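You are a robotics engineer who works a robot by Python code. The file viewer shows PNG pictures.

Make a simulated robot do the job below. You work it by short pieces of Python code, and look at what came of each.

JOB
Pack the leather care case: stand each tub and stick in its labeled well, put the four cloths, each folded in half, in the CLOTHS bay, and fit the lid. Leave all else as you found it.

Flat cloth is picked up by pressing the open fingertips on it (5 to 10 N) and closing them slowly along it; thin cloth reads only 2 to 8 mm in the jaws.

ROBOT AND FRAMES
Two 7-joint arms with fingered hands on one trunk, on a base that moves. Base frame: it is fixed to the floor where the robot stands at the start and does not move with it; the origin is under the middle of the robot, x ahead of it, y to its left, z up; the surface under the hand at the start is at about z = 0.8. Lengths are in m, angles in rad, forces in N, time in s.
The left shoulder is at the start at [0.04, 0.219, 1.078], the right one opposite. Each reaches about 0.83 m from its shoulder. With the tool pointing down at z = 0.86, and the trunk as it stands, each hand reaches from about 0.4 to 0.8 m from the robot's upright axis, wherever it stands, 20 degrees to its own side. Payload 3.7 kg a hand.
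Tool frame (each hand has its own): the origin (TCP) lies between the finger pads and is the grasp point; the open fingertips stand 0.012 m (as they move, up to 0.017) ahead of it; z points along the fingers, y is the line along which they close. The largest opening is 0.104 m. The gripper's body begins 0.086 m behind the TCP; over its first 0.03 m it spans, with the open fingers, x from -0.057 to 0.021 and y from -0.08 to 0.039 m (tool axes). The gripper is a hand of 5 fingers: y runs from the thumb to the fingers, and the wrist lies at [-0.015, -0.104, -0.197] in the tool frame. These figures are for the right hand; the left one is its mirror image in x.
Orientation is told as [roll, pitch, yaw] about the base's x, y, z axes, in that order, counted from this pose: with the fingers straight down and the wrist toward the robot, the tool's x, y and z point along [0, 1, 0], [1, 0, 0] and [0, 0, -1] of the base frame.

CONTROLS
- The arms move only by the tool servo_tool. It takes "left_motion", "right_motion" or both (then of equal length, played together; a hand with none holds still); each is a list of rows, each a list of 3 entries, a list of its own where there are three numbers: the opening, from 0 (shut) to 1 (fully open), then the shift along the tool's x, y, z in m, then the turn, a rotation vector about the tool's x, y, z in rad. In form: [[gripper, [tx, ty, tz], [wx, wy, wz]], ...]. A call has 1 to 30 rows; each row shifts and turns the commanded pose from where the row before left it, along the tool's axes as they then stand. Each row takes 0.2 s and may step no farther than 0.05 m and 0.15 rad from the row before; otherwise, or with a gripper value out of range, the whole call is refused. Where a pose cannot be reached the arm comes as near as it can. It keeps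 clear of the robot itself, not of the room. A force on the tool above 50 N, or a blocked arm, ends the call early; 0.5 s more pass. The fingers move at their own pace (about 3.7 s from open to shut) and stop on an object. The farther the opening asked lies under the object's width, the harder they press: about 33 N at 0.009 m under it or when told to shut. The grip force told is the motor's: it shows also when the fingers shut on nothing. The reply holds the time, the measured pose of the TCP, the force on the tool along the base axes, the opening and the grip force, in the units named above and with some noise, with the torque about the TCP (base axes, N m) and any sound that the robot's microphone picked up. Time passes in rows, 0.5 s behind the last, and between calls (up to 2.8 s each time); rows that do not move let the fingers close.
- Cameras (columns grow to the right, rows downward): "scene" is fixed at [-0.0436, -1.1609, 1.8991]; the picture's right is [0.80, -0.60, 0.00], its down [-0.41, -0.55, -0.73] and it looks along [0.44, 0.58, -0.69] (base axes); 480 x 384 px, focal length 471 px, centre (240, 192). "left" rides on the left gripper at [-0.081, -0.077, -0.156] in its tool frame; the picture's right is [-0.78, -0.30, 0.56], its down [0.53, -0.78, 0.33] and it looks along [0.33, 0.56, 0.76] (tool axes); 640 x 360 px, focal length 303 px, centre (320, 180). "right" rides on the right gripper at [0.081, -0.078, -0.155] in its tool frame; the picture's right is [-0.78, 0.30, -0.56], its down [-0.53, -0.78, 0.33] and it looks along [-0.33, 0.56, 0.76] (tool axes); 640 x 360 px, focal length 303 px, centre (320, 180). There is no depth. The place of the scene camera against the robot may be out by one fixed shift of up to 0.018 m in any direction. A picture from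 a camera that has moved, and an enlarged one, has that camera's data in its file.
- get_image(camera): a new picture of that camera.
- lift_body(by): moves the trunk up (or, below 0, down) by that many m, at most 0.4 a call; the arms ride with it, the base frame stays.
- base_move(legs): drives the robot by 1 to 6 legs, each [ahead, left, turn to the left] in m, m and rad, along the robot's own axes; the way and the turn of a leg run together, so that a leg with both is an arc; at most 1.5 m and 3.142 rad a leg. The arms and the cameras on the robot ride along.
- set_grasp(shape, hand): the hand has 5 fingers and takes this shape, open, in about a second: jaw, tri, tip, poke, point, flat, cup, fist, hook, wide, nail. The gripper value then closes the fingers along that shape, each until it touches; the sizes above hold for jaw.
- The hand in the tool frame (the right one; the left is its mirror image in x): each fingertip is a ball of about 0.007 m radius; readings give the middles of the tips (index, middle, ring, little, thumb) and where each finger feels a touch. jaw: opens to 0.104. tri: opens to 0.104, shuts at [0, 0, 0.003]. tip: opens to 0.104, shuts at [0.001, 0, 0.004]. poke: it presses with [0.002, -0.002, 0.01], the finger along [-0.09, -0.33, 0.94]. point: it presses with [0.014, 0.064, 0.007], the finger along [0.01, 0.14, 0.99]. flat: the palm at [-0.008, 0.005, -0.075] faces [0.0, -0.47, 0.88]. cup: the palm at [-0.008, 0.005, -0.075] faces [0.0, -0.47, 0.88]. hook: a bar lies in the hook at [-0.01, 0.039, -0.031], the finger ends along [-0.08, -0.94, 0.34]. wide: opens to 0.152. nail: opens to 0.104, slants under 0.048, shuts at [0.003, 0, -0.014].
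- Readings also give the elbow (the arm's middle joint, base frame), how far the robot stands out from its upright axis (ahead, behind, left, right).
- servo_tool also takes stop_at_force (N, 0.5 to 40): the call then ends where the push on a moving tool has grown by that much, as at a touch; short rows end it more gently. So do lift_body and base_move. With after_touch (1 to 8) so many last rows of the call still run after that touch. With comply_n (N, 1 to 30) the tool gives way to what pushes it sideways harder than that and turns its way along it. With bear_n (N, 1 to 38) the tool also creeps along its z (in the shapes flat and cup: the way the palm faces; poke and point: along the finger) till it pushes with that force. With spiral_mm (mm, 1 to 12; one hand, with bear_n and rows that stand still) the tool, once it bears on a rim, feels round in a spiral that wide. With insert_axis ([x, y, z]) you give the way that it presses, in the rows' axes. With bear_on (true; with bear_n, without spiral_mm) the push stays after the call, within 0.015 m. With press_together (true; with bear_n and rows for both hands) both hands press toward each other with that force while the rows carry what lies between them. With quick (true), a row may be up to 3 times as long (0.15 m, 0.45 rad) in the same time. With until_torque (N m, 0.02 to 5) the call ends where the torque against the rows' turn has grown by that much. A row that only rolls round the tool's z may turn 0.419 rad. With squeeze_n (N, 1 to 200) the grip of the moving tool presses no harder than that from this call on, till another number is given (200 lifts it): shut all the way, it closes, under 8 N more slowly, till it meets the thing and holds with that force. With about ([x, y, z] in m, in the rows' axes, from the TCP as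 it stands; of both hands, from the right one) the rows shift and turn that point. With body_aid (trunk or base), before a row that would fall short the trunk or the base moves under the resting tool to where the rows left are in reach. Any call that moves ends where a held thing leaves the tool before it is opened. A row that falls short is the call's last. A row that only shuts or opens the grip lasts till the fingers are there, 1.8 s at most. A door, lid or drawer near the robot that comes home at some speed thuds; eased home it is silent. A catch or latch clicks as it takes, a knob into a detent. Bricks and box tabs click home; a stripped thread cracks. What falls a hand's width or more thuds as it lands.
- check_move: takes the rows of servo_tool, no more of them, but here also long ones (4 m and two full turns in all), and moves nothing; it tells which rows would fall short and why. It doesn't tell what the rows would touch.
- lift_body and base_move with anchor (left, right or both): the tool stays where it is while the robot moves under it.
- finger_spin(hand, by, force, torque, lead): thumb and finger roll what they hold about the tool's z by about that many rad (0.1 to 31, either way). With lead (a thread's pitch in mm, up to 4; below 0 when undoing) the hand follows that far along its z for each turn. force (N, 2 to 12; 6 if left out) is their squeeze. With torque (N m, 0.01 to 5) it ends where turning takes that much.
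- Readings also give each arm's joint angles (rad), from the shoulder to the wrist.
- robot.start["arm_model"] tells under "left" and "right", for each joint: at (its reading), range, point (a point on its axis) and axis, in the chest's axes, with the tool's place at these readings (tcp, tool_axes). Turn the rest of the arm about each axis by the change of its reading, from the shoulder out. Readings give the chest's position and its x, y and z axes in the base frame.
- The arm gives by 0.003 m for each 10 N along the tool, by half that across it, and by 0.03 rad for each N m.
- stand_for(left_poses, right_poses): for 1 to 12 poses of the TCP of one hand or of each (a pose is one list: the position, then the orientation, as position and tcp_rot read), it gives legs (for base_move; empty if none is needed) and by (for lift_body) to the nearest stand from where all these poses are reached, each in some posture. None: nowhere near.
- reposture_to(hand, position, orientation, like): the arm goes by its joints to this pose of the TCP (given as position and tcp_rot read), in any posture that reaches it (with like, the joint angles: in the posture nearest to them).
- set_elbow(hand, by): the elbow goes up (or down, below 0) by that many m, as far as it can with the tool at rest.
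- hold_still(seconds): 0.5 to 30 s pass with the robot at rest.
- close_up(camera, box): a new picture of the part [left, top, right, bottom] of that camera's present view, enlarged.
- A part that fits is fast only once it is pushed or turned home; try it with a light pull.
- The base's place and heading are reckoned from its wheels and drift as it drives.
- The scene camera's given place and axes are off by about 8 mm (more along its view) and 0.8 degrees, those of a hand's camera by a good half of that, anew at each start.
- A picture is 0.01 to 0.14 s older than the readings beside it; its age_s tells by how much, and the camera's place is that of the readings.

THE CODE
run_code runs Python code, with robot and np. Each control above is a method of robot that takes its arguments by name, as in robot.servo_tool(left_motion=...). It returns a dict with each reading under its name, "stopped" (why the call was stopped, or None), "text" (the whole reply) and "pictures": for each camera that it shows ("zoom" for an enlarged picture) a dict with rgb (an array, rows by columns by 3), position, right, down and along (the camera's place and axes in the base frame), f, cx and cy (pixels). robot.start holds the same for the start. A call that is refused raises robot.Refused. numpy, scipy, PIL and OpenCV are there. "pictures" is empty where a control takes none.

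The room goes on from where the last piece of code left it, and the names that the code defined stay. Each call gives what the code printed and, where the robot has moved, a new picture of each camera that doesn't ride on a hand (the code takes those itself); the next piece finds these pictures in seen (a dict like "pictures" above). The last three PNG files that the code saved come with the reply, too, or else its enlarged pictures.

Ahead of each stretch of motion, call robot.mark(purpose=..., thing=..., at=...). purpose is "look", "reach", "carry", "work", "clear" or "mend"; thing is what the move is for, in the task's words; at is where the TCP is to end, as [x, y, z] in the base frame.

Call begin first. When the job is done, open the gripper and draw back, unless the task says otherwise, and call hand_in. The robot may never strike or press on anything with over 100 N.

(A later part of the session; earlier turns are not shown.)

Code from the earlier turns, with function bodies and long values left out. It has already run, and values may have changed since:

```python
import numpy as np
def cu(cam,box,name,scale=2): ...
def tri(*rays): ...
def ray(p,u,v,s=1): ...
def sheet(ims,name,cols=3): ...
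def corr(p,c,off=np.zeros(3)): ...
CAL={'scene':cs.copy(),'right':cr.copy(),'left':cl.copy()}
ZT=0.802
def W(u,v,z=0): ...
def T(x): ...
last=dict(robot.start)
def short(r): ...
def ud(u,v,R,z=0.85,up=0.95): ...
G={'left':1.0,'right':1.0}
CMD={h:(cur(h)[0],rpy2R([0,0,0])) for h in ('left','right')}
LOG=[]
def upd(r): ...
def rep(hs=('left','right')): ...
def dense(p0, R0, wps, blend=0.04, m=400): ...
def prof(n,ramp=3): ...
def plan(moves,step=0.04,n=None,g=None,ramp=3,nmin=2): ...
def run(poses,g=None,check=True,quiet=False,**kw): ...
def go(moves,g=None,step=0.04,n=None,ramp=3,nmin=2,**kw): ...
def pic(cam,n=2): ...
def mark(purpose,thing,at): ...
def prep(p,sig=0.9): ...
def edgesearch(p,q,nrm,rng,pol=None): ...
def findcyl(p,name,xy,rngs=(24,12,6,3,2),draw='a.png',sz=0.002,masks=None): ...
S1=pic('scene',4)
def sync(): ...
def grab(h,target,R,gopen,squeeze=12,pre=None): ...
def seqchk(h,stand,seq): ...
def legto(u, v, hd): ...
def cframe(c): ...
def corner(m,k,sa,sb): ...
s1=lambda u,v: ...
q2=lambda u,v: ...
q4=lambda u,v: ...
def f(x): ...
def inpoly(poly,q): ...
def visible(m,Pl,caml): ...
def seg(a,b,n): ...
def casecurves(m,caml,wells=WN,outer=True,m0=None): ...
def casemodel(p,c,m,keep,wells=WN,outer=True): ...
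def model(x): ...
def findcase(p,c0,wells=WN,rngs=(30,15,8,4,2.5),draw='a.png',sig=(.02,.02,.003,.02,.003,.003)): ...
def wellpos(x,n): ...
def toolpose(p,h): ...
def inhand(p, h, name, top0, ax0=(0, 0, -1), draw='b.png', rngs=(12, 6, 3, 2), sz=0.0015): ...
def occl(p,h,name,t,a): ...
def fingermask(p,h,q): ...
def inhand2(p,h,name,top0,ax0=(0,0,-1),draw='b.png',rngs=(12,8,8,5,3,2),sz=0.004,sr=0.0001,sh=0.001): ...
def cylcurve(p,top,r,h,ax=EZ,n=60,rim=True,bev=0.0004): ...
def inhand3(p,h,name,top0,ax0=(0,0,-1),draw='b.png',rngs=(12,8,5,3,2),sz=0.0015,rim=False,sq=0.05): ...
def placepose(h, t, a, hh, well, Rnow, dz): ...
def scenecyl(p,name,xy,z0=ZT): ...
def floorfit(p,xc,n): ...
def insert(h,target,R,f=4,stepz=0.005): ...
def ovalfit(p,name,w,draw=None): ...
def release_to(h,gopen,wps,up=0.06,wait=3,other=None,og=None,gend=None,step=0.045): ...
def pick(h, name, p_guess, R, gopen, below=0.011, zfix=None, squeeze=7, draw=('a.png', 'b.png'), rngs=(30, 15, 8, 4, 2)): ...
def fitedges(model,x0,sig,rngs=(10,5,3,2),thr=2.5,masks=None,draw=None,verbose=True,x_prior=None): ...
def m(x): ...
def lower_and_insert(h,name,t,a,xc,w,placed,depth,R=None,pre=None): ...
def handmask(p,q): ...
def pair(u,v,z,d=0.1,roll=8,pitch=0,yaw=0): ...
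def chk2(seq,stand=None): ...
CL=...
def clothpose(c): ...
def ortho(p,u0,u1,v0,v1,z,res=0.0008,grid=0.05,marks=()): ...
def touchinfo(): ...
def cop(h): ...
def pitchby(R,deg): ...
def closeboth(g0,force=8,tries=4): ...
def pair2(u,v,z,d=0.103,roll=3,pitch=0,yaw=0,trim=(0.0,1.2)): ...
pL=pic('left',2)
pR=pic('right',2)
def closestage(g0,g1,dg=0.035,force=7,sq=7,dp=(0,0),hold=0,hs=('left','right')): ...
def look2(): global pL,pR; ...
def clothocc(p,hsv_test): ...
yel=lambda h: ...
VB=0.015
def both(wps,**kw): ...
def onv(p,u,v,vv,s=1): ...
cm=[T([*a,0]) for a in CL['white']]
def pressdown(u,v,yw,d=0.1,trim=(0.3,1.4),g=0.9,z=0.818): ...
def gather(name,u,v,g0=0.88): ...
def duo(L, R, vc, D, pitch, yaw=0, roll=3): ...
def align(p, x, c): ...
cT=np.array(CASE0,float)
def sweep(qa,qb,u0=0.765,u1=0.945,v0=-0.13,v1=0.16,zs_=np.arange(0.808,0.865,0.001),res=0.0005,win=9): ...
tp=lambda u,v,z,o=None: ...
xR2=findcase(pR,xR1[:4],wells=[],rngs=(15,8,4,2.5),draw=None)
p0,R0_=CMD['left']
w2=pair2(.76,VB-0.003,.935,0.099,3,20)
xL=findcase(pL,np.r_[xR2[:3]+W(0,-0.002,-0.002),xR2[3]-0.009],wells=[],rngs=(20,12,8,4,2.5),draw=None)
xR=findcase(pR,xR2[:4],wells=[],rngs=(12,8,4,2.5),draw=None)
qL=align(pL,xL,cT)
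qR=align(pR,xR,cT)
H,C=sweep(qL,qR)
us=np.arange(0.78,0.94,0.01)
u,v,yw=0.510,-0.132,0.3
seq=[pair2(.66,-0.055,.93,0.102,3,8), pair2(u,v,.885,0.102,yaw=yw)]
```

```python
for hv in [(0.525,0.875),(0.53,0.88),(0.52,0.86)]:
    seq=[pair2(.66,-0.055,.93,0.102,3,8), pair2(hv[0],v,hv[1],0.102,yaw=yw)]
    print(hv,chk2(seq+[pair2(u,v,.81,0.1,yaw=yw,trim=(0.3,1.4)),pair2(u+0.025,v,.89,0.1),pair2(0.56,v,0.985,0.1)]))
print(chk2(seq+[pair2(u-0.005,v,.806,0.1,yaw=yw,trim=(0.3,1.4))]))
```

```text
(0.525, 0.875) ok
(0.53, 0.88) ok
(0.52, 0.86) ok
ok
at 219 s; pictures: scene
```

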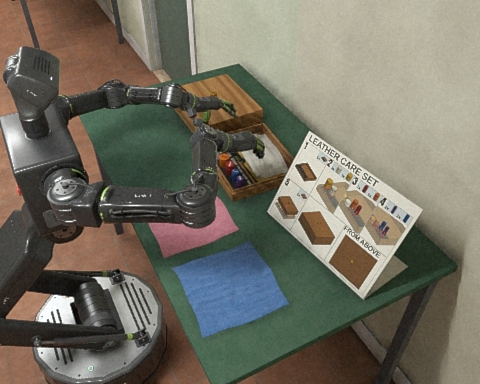

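```python
seq=[pair2(.66,-0.055,.935,0.102,3,8), pair2(0.524,v,.875,0.102,yaw=yw)]
r=both(seq,g={'left':0.9,'right':0.9},step=0.035)
look2()
cm=[T([*a,0]) for a in CL['pink']]; print(np.round(cm,4))
sheet([ortho(p,0.35,0.68,v-.17,v+.17,ZT+0.002,0.0006,marks=cm) for p in (pL,pR,S1)],'c.png')
```

```text
left T [ 0.522  -0.0292  0.8767] err [-1.3  1.1  1.7] [ 0.001  0.002 -0.005] F [0.2, 0.3, 0.0] w 0.0962 ff 0.0 elb [0.5003 0.2771 1.0401] q [1.44, 0.185, -1.484, 2.124, 0.852, -1.841, 1.82]
right T [ 0.5247 -0.2339  0.8751] err [0.1 0.1 0.1] [ 0.005 -0.003 -0.003] F [-0.1, -0.2, 0.1] w 0.0959 ff 0.1 elb [ 0.2612 -0.5081  1.0821] q [1.632, 1.393, -1.681, 2.482, -2.204, 1.203, -1.911]
t 224.8 stopped None base [0.1532, -0.0011, -0.174] chest z 1.079
[[ 0.3876 -0.003   0.    ]
 [ 0.3889 -0.2504  0.    ]
 [ 0.6385 -0.2551  0.    ]
 [ 0.6372 -0.0078  0.    ]]
at 225 s; pictures: scene, a.png, b.png, c.png
```

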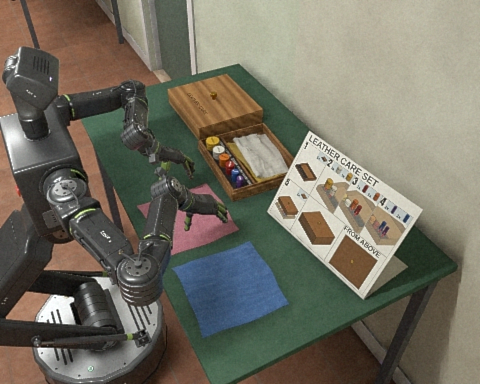

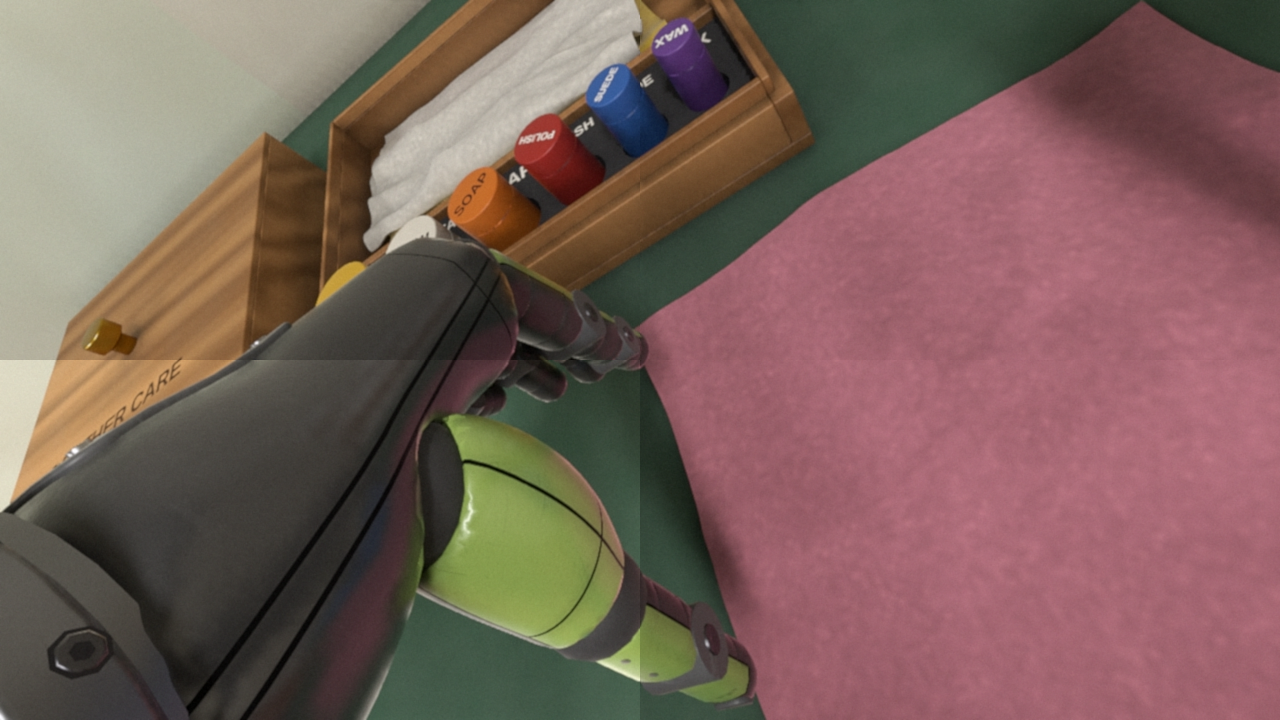

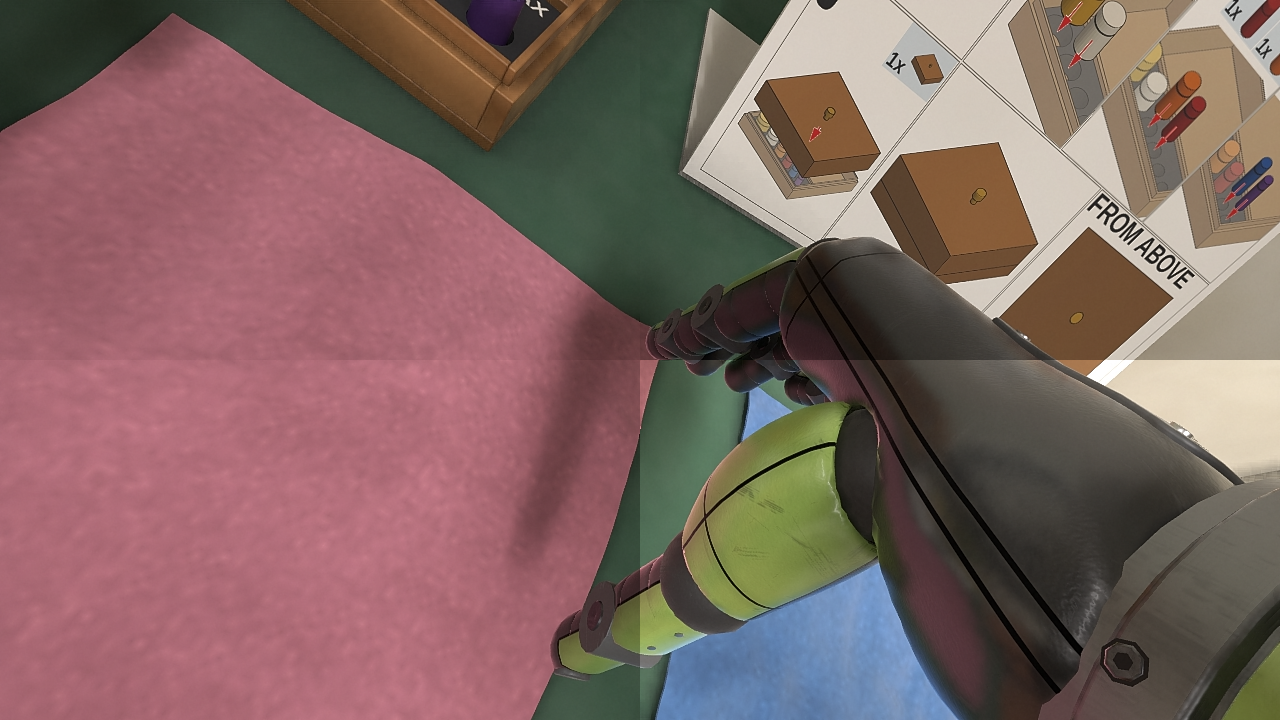

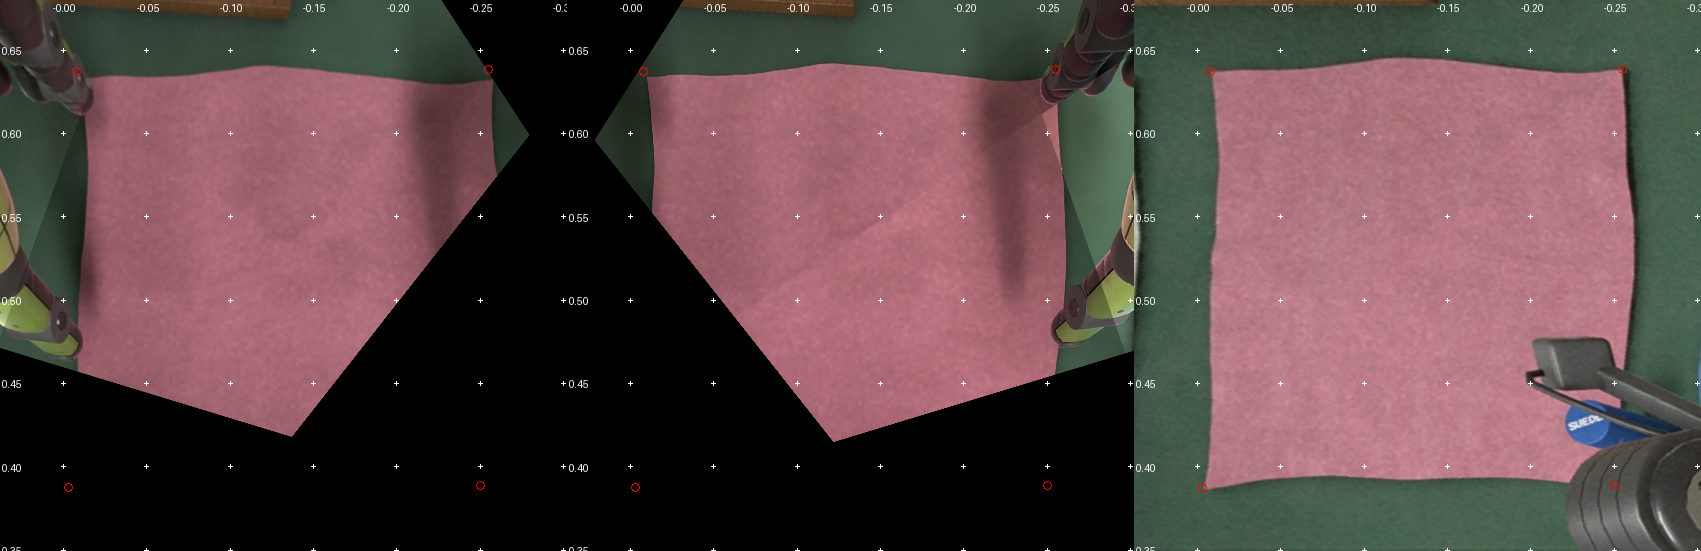

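```python
u,v=0.513,-0.136
pressdown(u,v,yw)
mark('work','pink cloth',W(u,v,0.812))
r=closestage(0.88,0.42,dg=0.042,force=6,sq=15,hold=1)
look2()
sheet([ortho(p,0.35,0.68,v-0.17,v+0.17,ZT+0.002,0.0006,marks=cm) for p in (pL,pR)],'c.png',2)
```

```text
left T [ 0.5124 -0.0365  0.8117] err [0. 0. 0.] [0. 0. 0.] F [0.3, 0.7, 7.1] w 0.0932 ff 5.4 elb [0.4984 0.2688 1.0199] q [1.388, 0.161, -1.679, 2.096, 0.719, -1.737, 1.927]
right T [ 0.5116 -0.2352  0.813 ] err [0. 0. 0.] [0. 0. 0.] F [-2.1, -0.2, 5.6] w 0.0938 ff 2.5 elb [ 0.2593 -0.5084  1.0682] q [1.468, 1.393, -1.799, 2.478, -2.485, 1.098, -1.812]
t 228.3 stopped None base [0.1532, -0.001, -0.174] chest z 1.0792
left (array([ 2.5, -0.6]), array([0.3, 0.7, 7.1]), array([ 0.  , -0.02, -0.04])) [-0.054, -0.005, -0.17]
right (array([-37.4,  -2.5]), array([-2.1, -0.2,  5.6]), array([0.02, 0.23, 0.  ])) [0.049, -0.019, -0.159]
left tips [-0.0056, 0.049, 0.005] [0.0107, 0.055, 0.0042] [0.0004, -0.0473, 0.0044] touch None meanF [0.05, 0.32, 3.76]
right tips [0.0055, 0.0514, 0.0044] [-0.0109, 0.0522, 0.0036] [-0.0009, -0.0533, 0.0028] touch None meanF [-1.63, -0.21, 4.77]
left T [ 0.5141 -0.0359  0.8118] err [0. 0. 0.] [0. 0. 0.] F [-0.4, -0.2, 1.5] w 0.0585 ff 0.0 elb [0.4984 0.2688 1.0199] q [1.388, 0.159, -1.679, 2.1, 0.714, -1.745, 1.932]
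right T [ 0.5151 -0.2354  0.8137] err [0. 0. 0.] [0. 0. 0.] F [1.6, -0.3, 3.7] w 0.0629 ff 0.0 elb [ 0.2603 -0.5082  1.067 ] q [1.466, 1.391, -1.794, 2.477, -2.489, 1.1, -1.808]
t 232.6 stopped stopped in row 8 (right hand): the held thing left the tool; the commanded pose is now the measured one base [0.1532, -0.0011, -0.174] chest z 1.0792
left (array([30.9, -6.8]), array([-0.4, -0.2,  1.5]), array([-0.02, -0.04, -0.03])) [-0.052, -0.01, -0.164]
right (array([-16.9,   8.9]), array([ 1.6, -0.3,  3.7]), array([ 0.04,  0.04, -0.03])) [0.049, -0.024, -0.161]
left tips [-0.0058, 0.0349, 0.0037] [0.011, 0.035, 0.0036] [0.0008, -0.0401, 0.0032] touch None meanF [1.32, -0.28, 5.88]
right tips [0.006, 0.0352, 0.0035] [-0.0107, 0.0361, 0.0035] [-0.0003, -0.0425, 0.003] touch None meanF [-0.99, -0.02, 5.9]
at 233 s; pictures: scene, a.png, b.png, c.png
```

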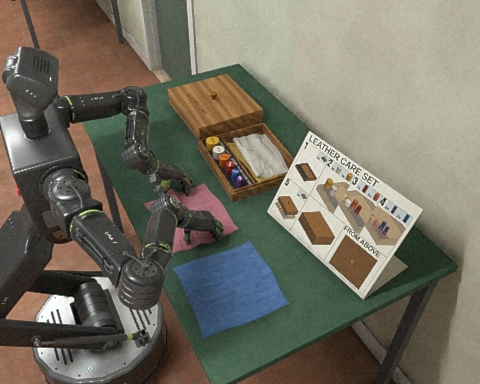

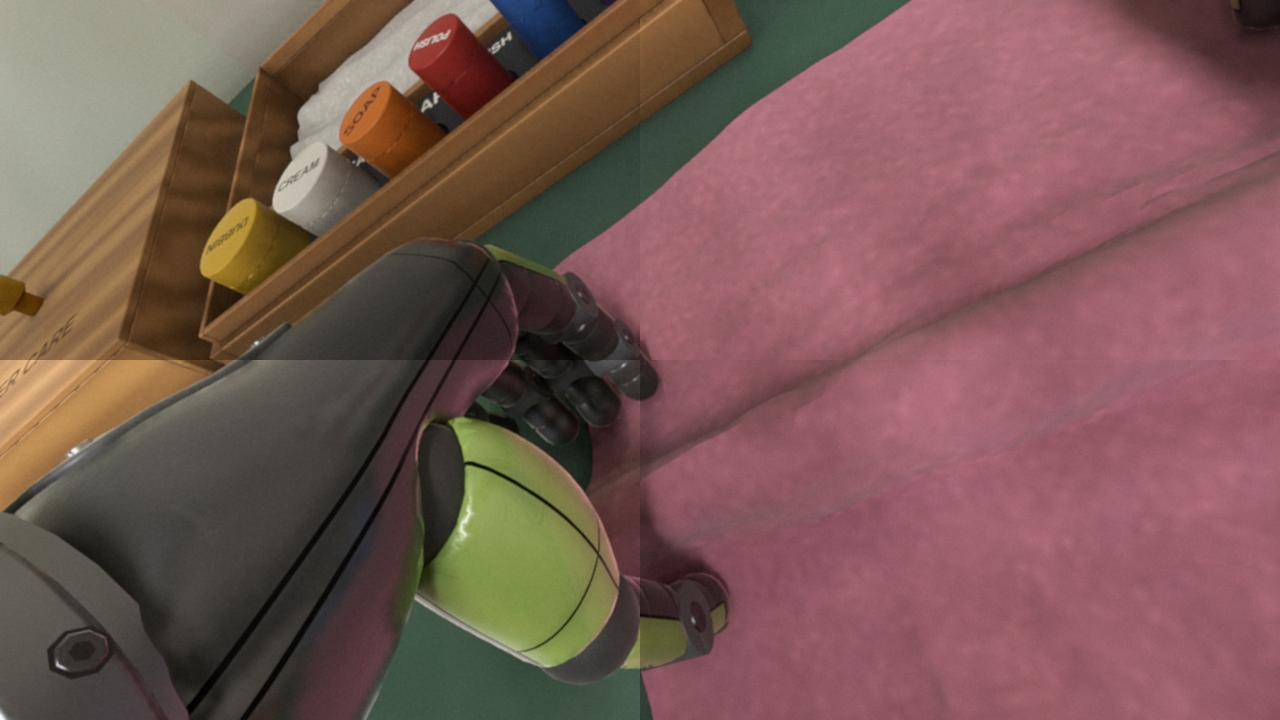

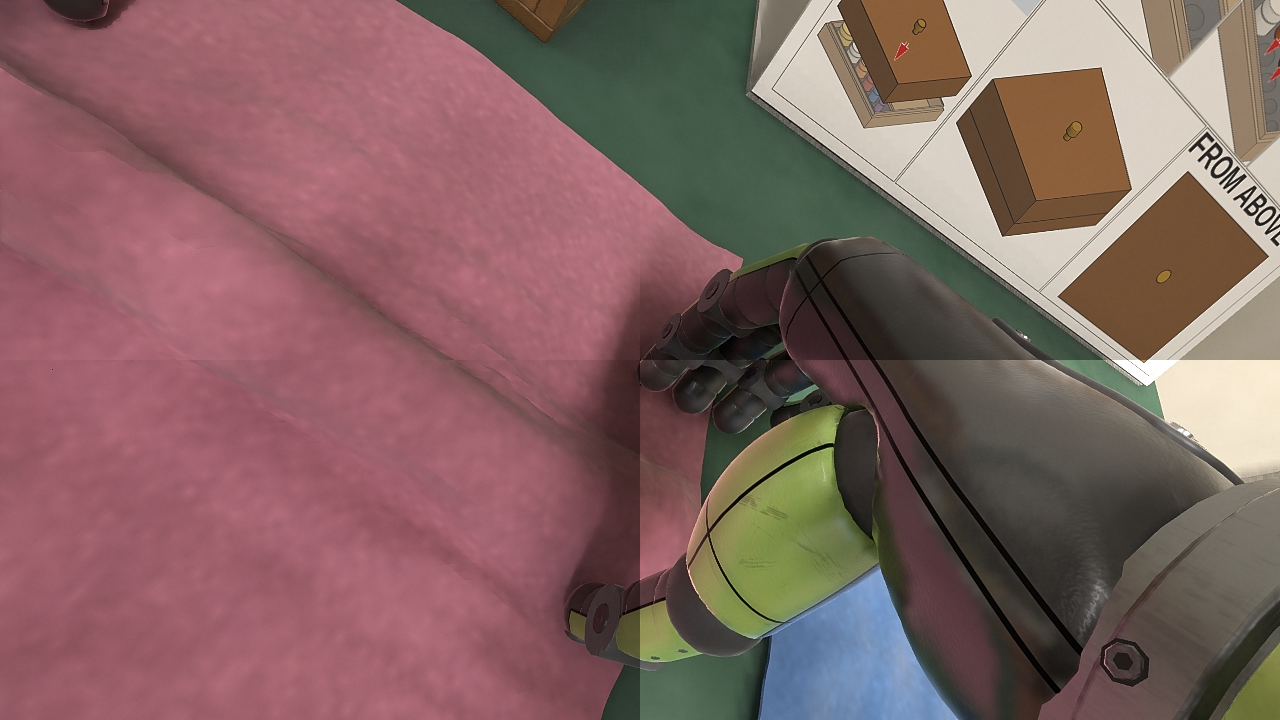

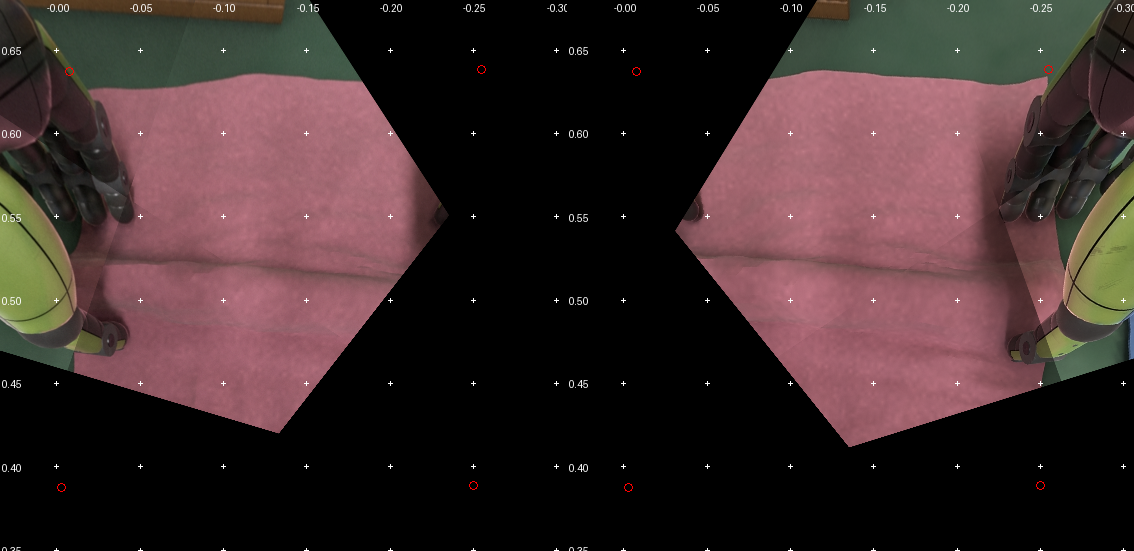

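```python
z=corr(cu('scene',[130,165,250,261],'a.png',2),CAL['scene'])
sheet([ortho(z,0.35,0.68,v-0.17,v+0.17,ZT+0.002,0.0005,marks=cm)],'c.png',1)
for r_ in LOG[-3:]: print(r_['text'][:200].replace('\n',' '), r_.get('left_touch'), r_.get('right_touch'))
```

```text
clock: 226.6 left_position: [0.4992, -0.1223, 0.8177] left_tcp_rot: [-0.052, 0.002, -0.17] left_force: [0.3, 0.1, 0.0] left_torque: [-0.01, 0.03, -0.01] left_width: 0.0962 left_finger_force: 0.1 left_ None None
clock: 228.3 left_position: [0.4987, -0.1232, 0.8117] left_tcp_rot: [-0.054, -0.005, -0.17] left_force: [0.3, 0.7, 7.1] left_mean force: [0.05, 0.32, 3.76] left_torque: [0.0, -0.02, -0.04] left_width: None None
clock: 232.6 left_position: [0.5005, -0.1229, 0.8118] left_tcp_rot: [-0.052, -0.01, -0.164] left_force: [-0.4, -0.2, 1.5] left_mean force: [1.32, -0.28, 5.88] left_torque: [-0.02, -0.04, -0.03] left_w None None
at 233 s; pictures: a.png, c.png
```

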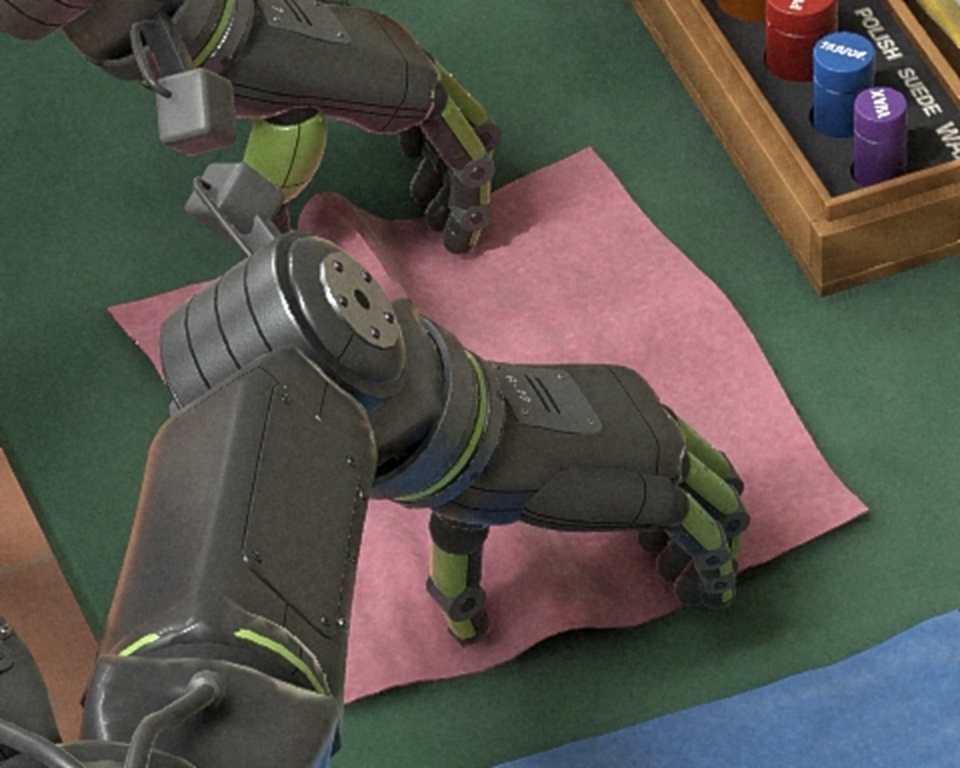

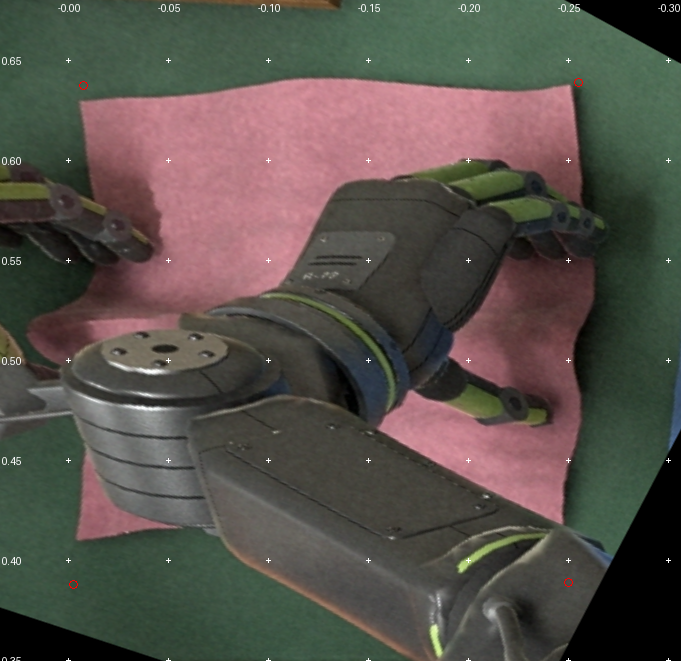

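```python
r=closestage(0.60,0.30,dg=0.035,force=7,sq=15,dp=(-2,-2.5),hold=1)
look2()
z=corr(cu('scene',[130,165,250,261],'a.png',2),CAL['scene'])
sheet([ortho(p,0.35,0.68,v-0.17,v+0.17,ZT+0.002,0.0006,marks=cm) for p in (pL,pR,z)],'c.png',3)
```

```text
left T [ 0.5171 -0.0356  0.8117] err [0. 0. 0.] [0. 0. 0.] F [4.6, -1.3, 7.3] w 0.0265 ff 2.2 elb [0.4984 0.2698 1.0191] q [1.384, 0.162, -1.663, 2.079, 0.738, -1.735, 1.909]
right T [ 0.5162 -0.2351  0.813 ] err [0. 0. 0.] [0. 0. 0.] F [3.9, 0.8, 6.7] w 0.0286 ff 2.8 elb [ 0.264  -0.5074  1.0681] q [1.477, 1.377, -1.785, 2.454, -2.428, 1.107, -1.843]
t 237.4 stopped None base [0.1533, -0.0011, -0.174] chest z 1.0793
left (array([16.9, 10.3]), array([ 4.6, -1.3,  7.3]), array([ 0.04, -0.18, -0.07])) [-0.049, 0.012, -0.161]
right (array([25.7, -7.4]), array([3.9, 0.8, 6.7]), array([-0.07, -0.2 ,  0.09])) [0.047, 0.009, -0.157]
left tips [-0.0056, 0.0161, 0.0029] [0.0104, 0.0271, 0.0038] [-0.0001, -0.0129, 0.0019] touch None meanF [3.25, -0.38, 6.89]
right tips [0.0049, 0.0179, 0.0027] [-0.0113, 0.0287, 0.0032] [0.0005, -0.0137, 0.0001] touch None meanF [2.84, -0.01, 6.68]
at 238 s; pictures: scene, b.png, a.png, c.png
```

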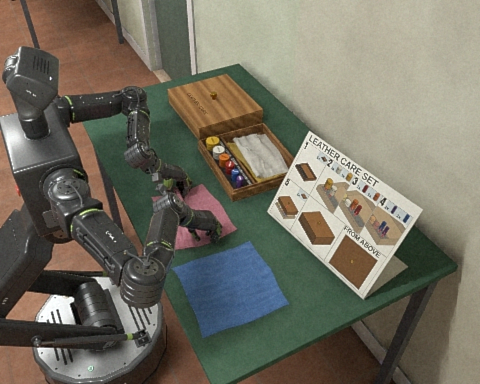

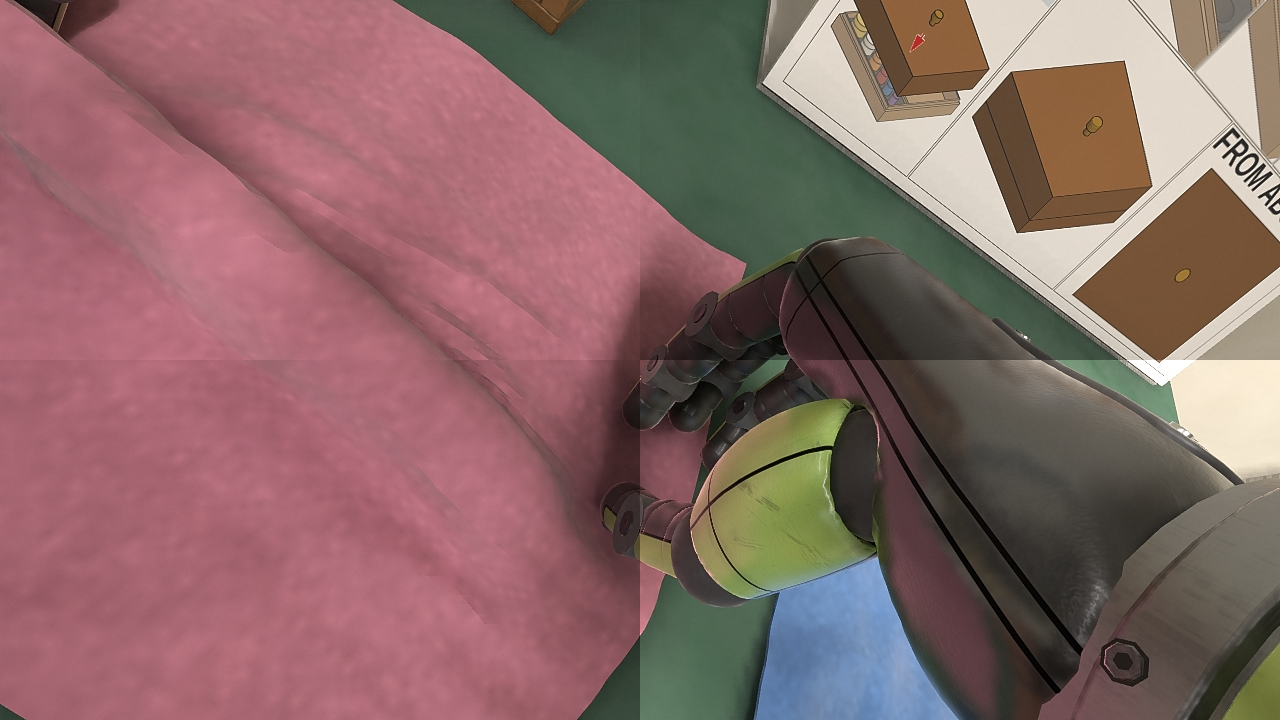

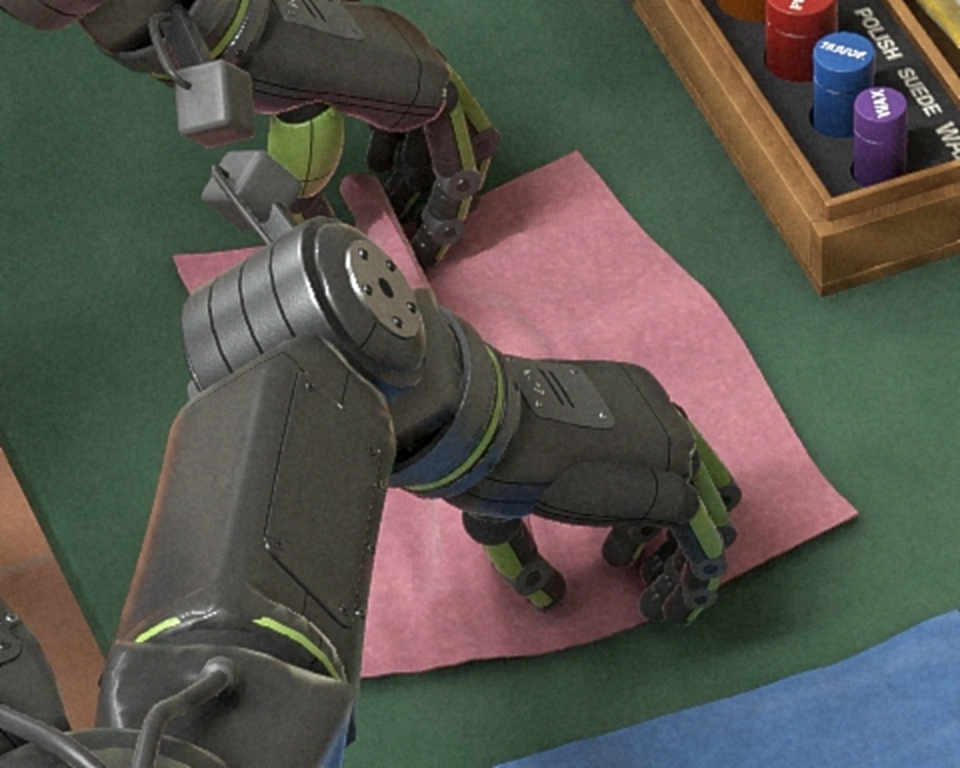

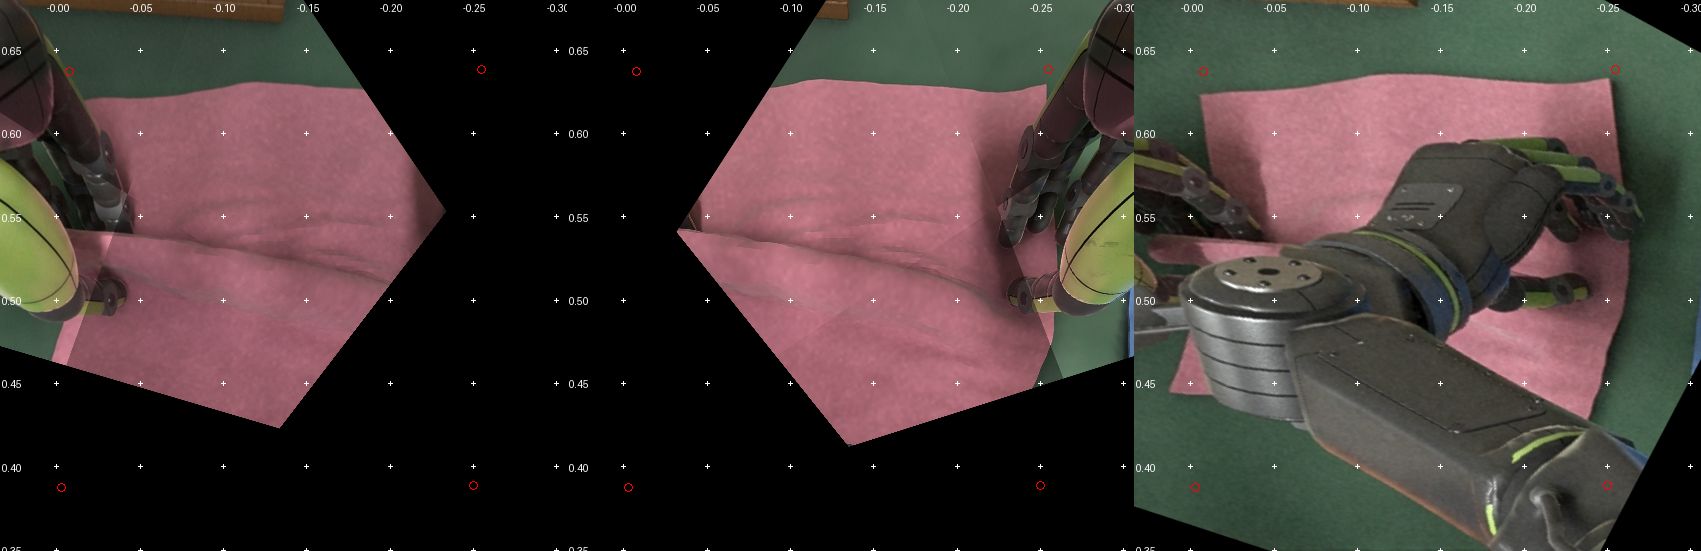

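```python
mark('mend','pink cloth',W(0.532,v,0.812))
sync()
tl_=pair2(0.537,v,0.826,0.1,yaw=yw,trim=(0.3,1.4))['left']; tr_=pair2(0.528,v,0.830,0.1,yaw=yw,trim=(0.3,1.4))['right']
P=plan({'left':[(CMD['left'][0]+[0,0,0.013],CMD['left'][1],0.004),tl_],'right':[(CMD['right'][0]+[0,0,0.017],CMD['right'][1],0.004),tr_]},n=9)
gl=[0.3,0.3,0.36,0.42,0.47,0.47,0.47,0.47,0.47]; gr=[0.3,0.3,0.9,0.9,0.9,0.9,0.9,0.9,0.9]
r=run(P,{'left':gl,'right':gr})
touchinfo()
look2()
z=corr(cu('scene',[130,165,250,261],'a.png',2),CAL['scene'])
sheet([ortho(p,0.35,0.68,v-0.17,v+0.17,ZT+0.002,0.0006,marks=cm) for p in (pL,pR,z)],'c.png',3)
```

```text
left T [ 0.5333 -0.036   0.8224] err [-3.1  0.6 -3.6] [-0.004  0.018 -0.007] F [-0.2, -0.1, -0.4] w 0.0486 ff 0.0 elb [0.4979 0.2777 1.025 ] q [1.401, 0.187, -1.632, 2.051, 0.754, -1.698, 1.852]
right T [ 0.5258 -0.2357  0.8263] err [-2.6  0.7 -3.7] [ 0.002  0.015 -0.003] F [-0.5, -0.2, 0.6] w 0.0932 ff 0.1 elb [ 0.2659 -0.506   1.07  ] q [1.499, 1.372, -1.752, 2.445, -2.389, 1.121, -1.852]
t 239.9 stopped None base [0.1533, -0.0011, -0.174] chest z 1.0793
left tips [-0.0065, 0.0309, 0.0032] [0.0111, 0.032, 0.0047] [0.0001, -0.0323, 0.0031] touch None meanF None
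right tips [0.0058, 0.0547, 0.0038] [-0.0117, 0.0548, 0.0042] [-0.0002, -0.0548, 0.0025] touch None meanF None
at 240 s; pictures: scene, b.png, a.png, c.png
```

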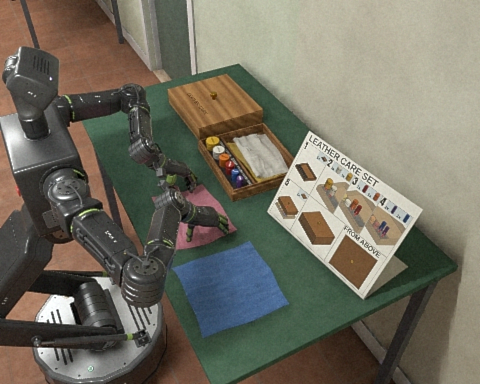

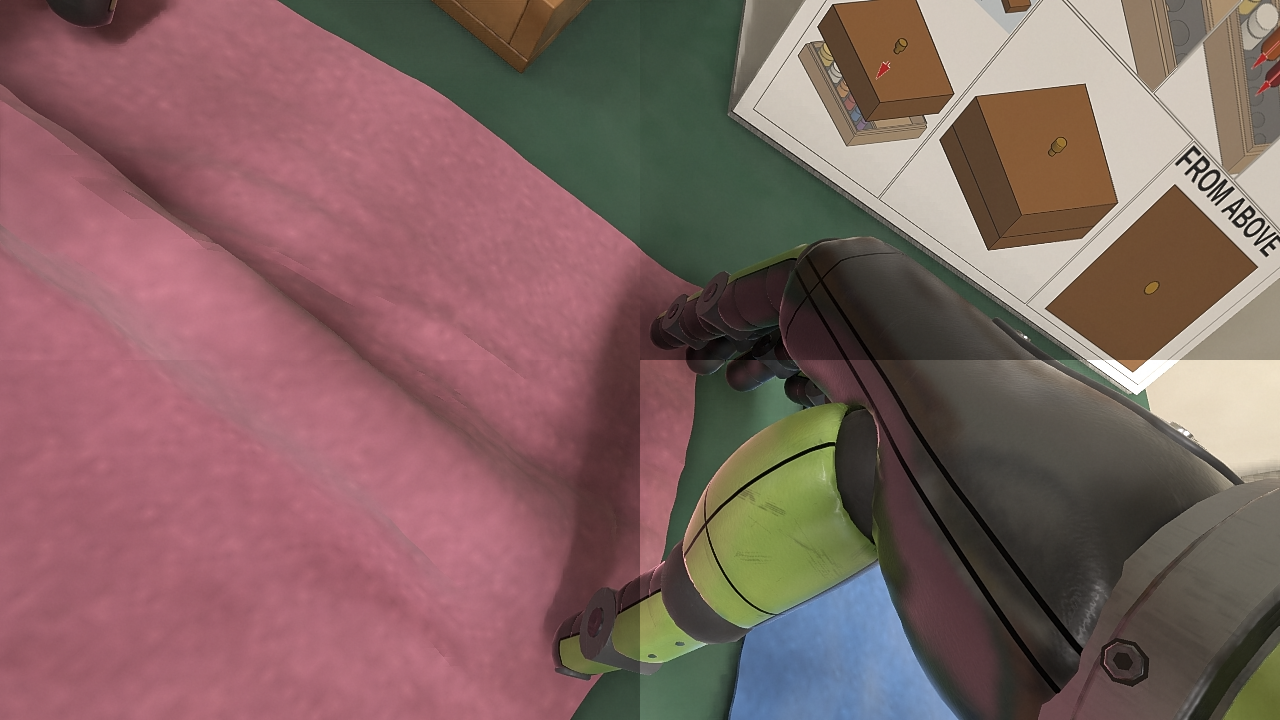

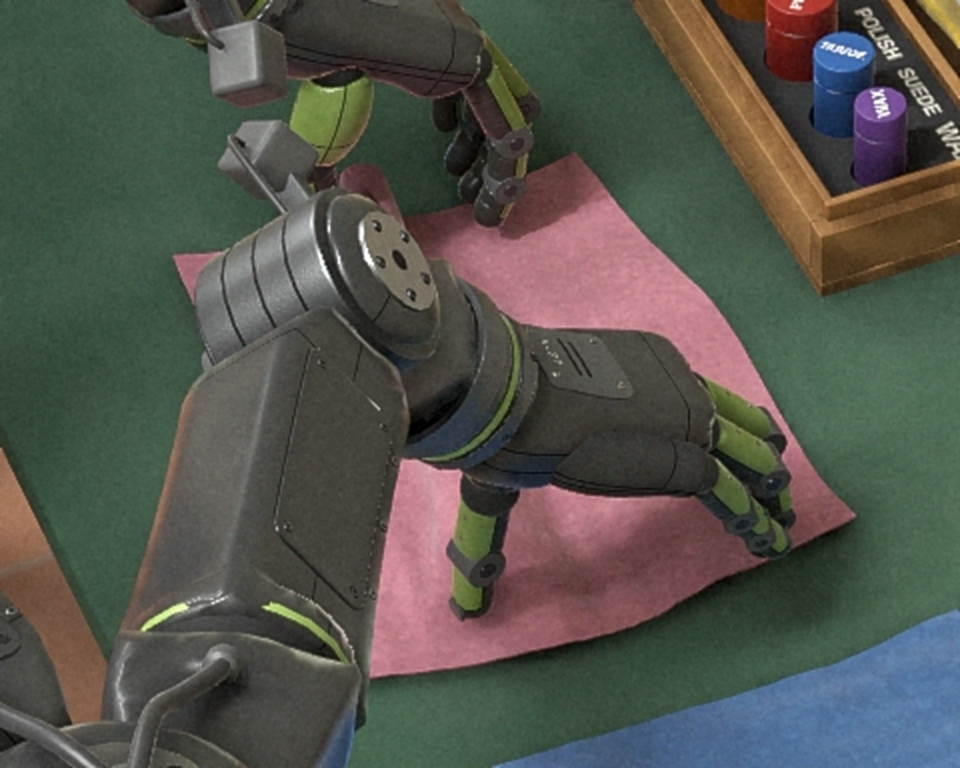

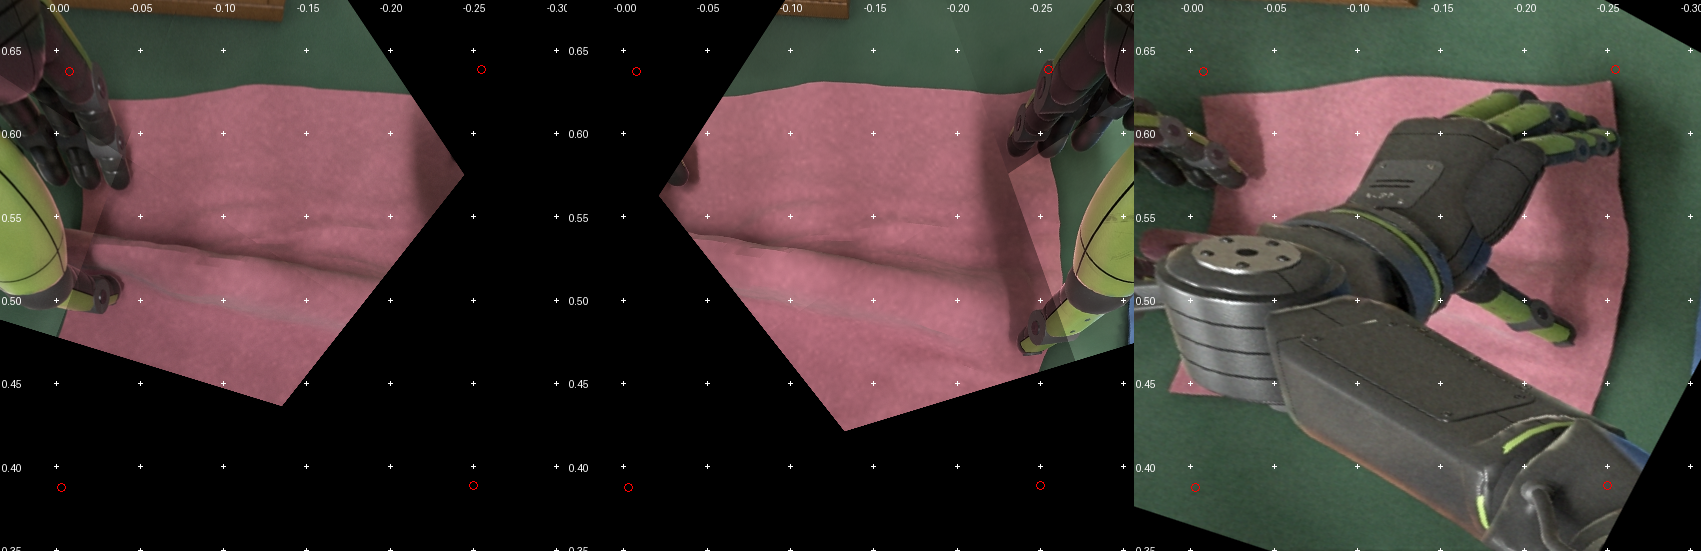

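```python
mark('work','pink cloth',W(0.528,v,0.812))
sync()
tl_=pair2(0.5335,v,0.816,0.1,yaw=yw,trim=(0.3,0.7))['left']; tr_=pair2(0.5235,v+0.003,0.817,0.1,yaw=yw,trim=(0.3,0.7))['right']
r=go({'left':[tl_],'right':[tr_]},g={'left':0.47,'right':0.9},step=0.01,ramp=1,quiet=True)
sync(); r=run({h:[CMD[h]]*6 for h in ('left','right')},bear_n=7)
for h in ('left','right'): print(h,cop(h),last[h+'_tcp_rot'])
touchinfo()
```

```text
left T [ 0.5334 -0.037   0.8117] err [0. 0. 0.] [0. 0. 0.] F [0.1, 0.2, 6.2] w 0.0483 ff 0.0 elb [0.4976 0.2737 1.019 ] q [1.382, 0.173, -1.663, 2.042, 0.705, -1.705, 1.871]
right T [ 0.5253 -0.2337  0.8127] err [0. 0. 0.] [0. 0. 0.] F [-1.1, -1.7, 7.5] w 0.0952 ff 0.0 elb [ 0.269  -0.5056  1.066 ] q [1.454, 1.361, -1.772, 2.436, -2.47, 1.093, -1.815]
t 242.5 stopped None base [0.1532, -0.0011, -0.174] chest z 1.0793
left (array([10.2,  6.3]), array([0.1, 0.2, 6.2]), array([ 0.03, -0.07, -0.03])) [-0.051, -0.014, -0.164]
right (array([-3.6,  5.7]), array([-1.1, -1.7,  7.5]), array([ 0.03,  0.03, -0.04])) [0.056, -0.021, -0.164]
left tips [-0.0065, 0.0309, 0.0032] [0.011, 0.0311, 0.0037] [0.0001, -0.0323, 0.0031] touch None meanF [0.49, 0.34, 5.21]
right tips [0.0058, 0.0547, 0.0038] [-0.011, 0.0525, 0.0039] [-0.0002, -0.0548, 0.0025] touch None meanF [-1.03, -0.99, 4.99]
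at 242 s; pictures: scene
```

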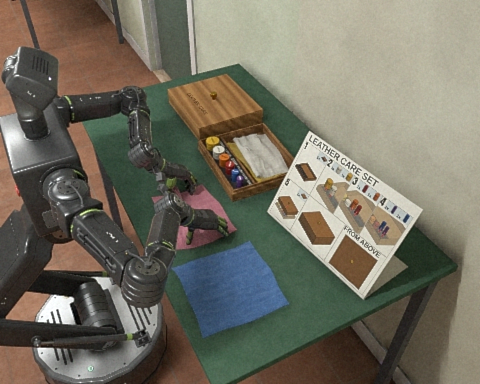

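```python
def closeboth(gl,gr,force=7,sq=15,dp=(0,0)):
    sync(); ps={h:[(CMD[h][0],pitchby(CMD[h][1],dp[i]))]*len(gl) for i,h in enumerate(('left','right'))}
    r=run(ps,{'left':list(gl),'right':list(gr)},bear_n=force,squeeze_n=sq,check=False)
    for h in ps: print(h,cop(h),last[h+'_tcp_rot'])
    touchinfo(); return r
def view3(v,box):
    global z
    look2()
    z=corr(cu('scene',box,'a.png',2),CAL['scene'])
    sheet([ortho(p,0.35,0.68,v-0.17,v+0.17,ZT+0.002,0.0006,marks=cm) for p in (pL,pR,z)],'c.png',3)
gr=list(np.linspace(0.86,0.44,10)); gl=[0.47]*9+[0.44]
r=closeboth(gl,gr)
view3(v,[130,165,250,261])
```

```text
left T [ 0.5349 -0.0374  0.8105] err [0. 0. 0.] [0. 0. 0.] F [2.8, -0.6, 5.0] w 0.035 ff 3.3 elb [0.4979 0.2725 1.018 ] q [1.379, 0.171, -1.663, 2.04, 0.696, -1.707, 1.873]
right T [ 0.5263 -0.2329  0.8121] err [0. 0. 0.] [0. 0. 0.] F [2.1, -0.1, 4.4] w 0.0333 ff 4.0 elb [ 0.269  -0.5056  1.066 ] q [1.45, 1.361, -1.77, 2.438, -2.473, 1.089, -1.815]
t 246.8 stopped None base [0.1533, -0.0011, -0.174] chest z 1.0794
left (array([24.8, 11.6]), array([ 2.8, -0.6,  5. ]), array([ 0.03, -0.16, -0.03])) [-0.051, -0.017, -0.162]
right (array([19.6, -7.9]), array([ 2.1, -0.1,  4.4]), array([-0.05, -0.1 ,  0.03])) [0.056, -0.023, -0.162]
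left tips [-0.0062, 0.0208, 0.0031] [0.0111, 0.0265, 0.0027] [-0.0008, -0.0167, 0.0009] touch None meanF [0.14, 0.48, 6.65]
right tips [0.0064, 0.0198, 0.0032] [-0.011, 0.0274, 0.003] [0.0004, -0.013, 0.0018] touch None meanF [-0.35, -0.06, 6.78]
at 247 s; pictures: scene, b.png, a.png, c.png
```

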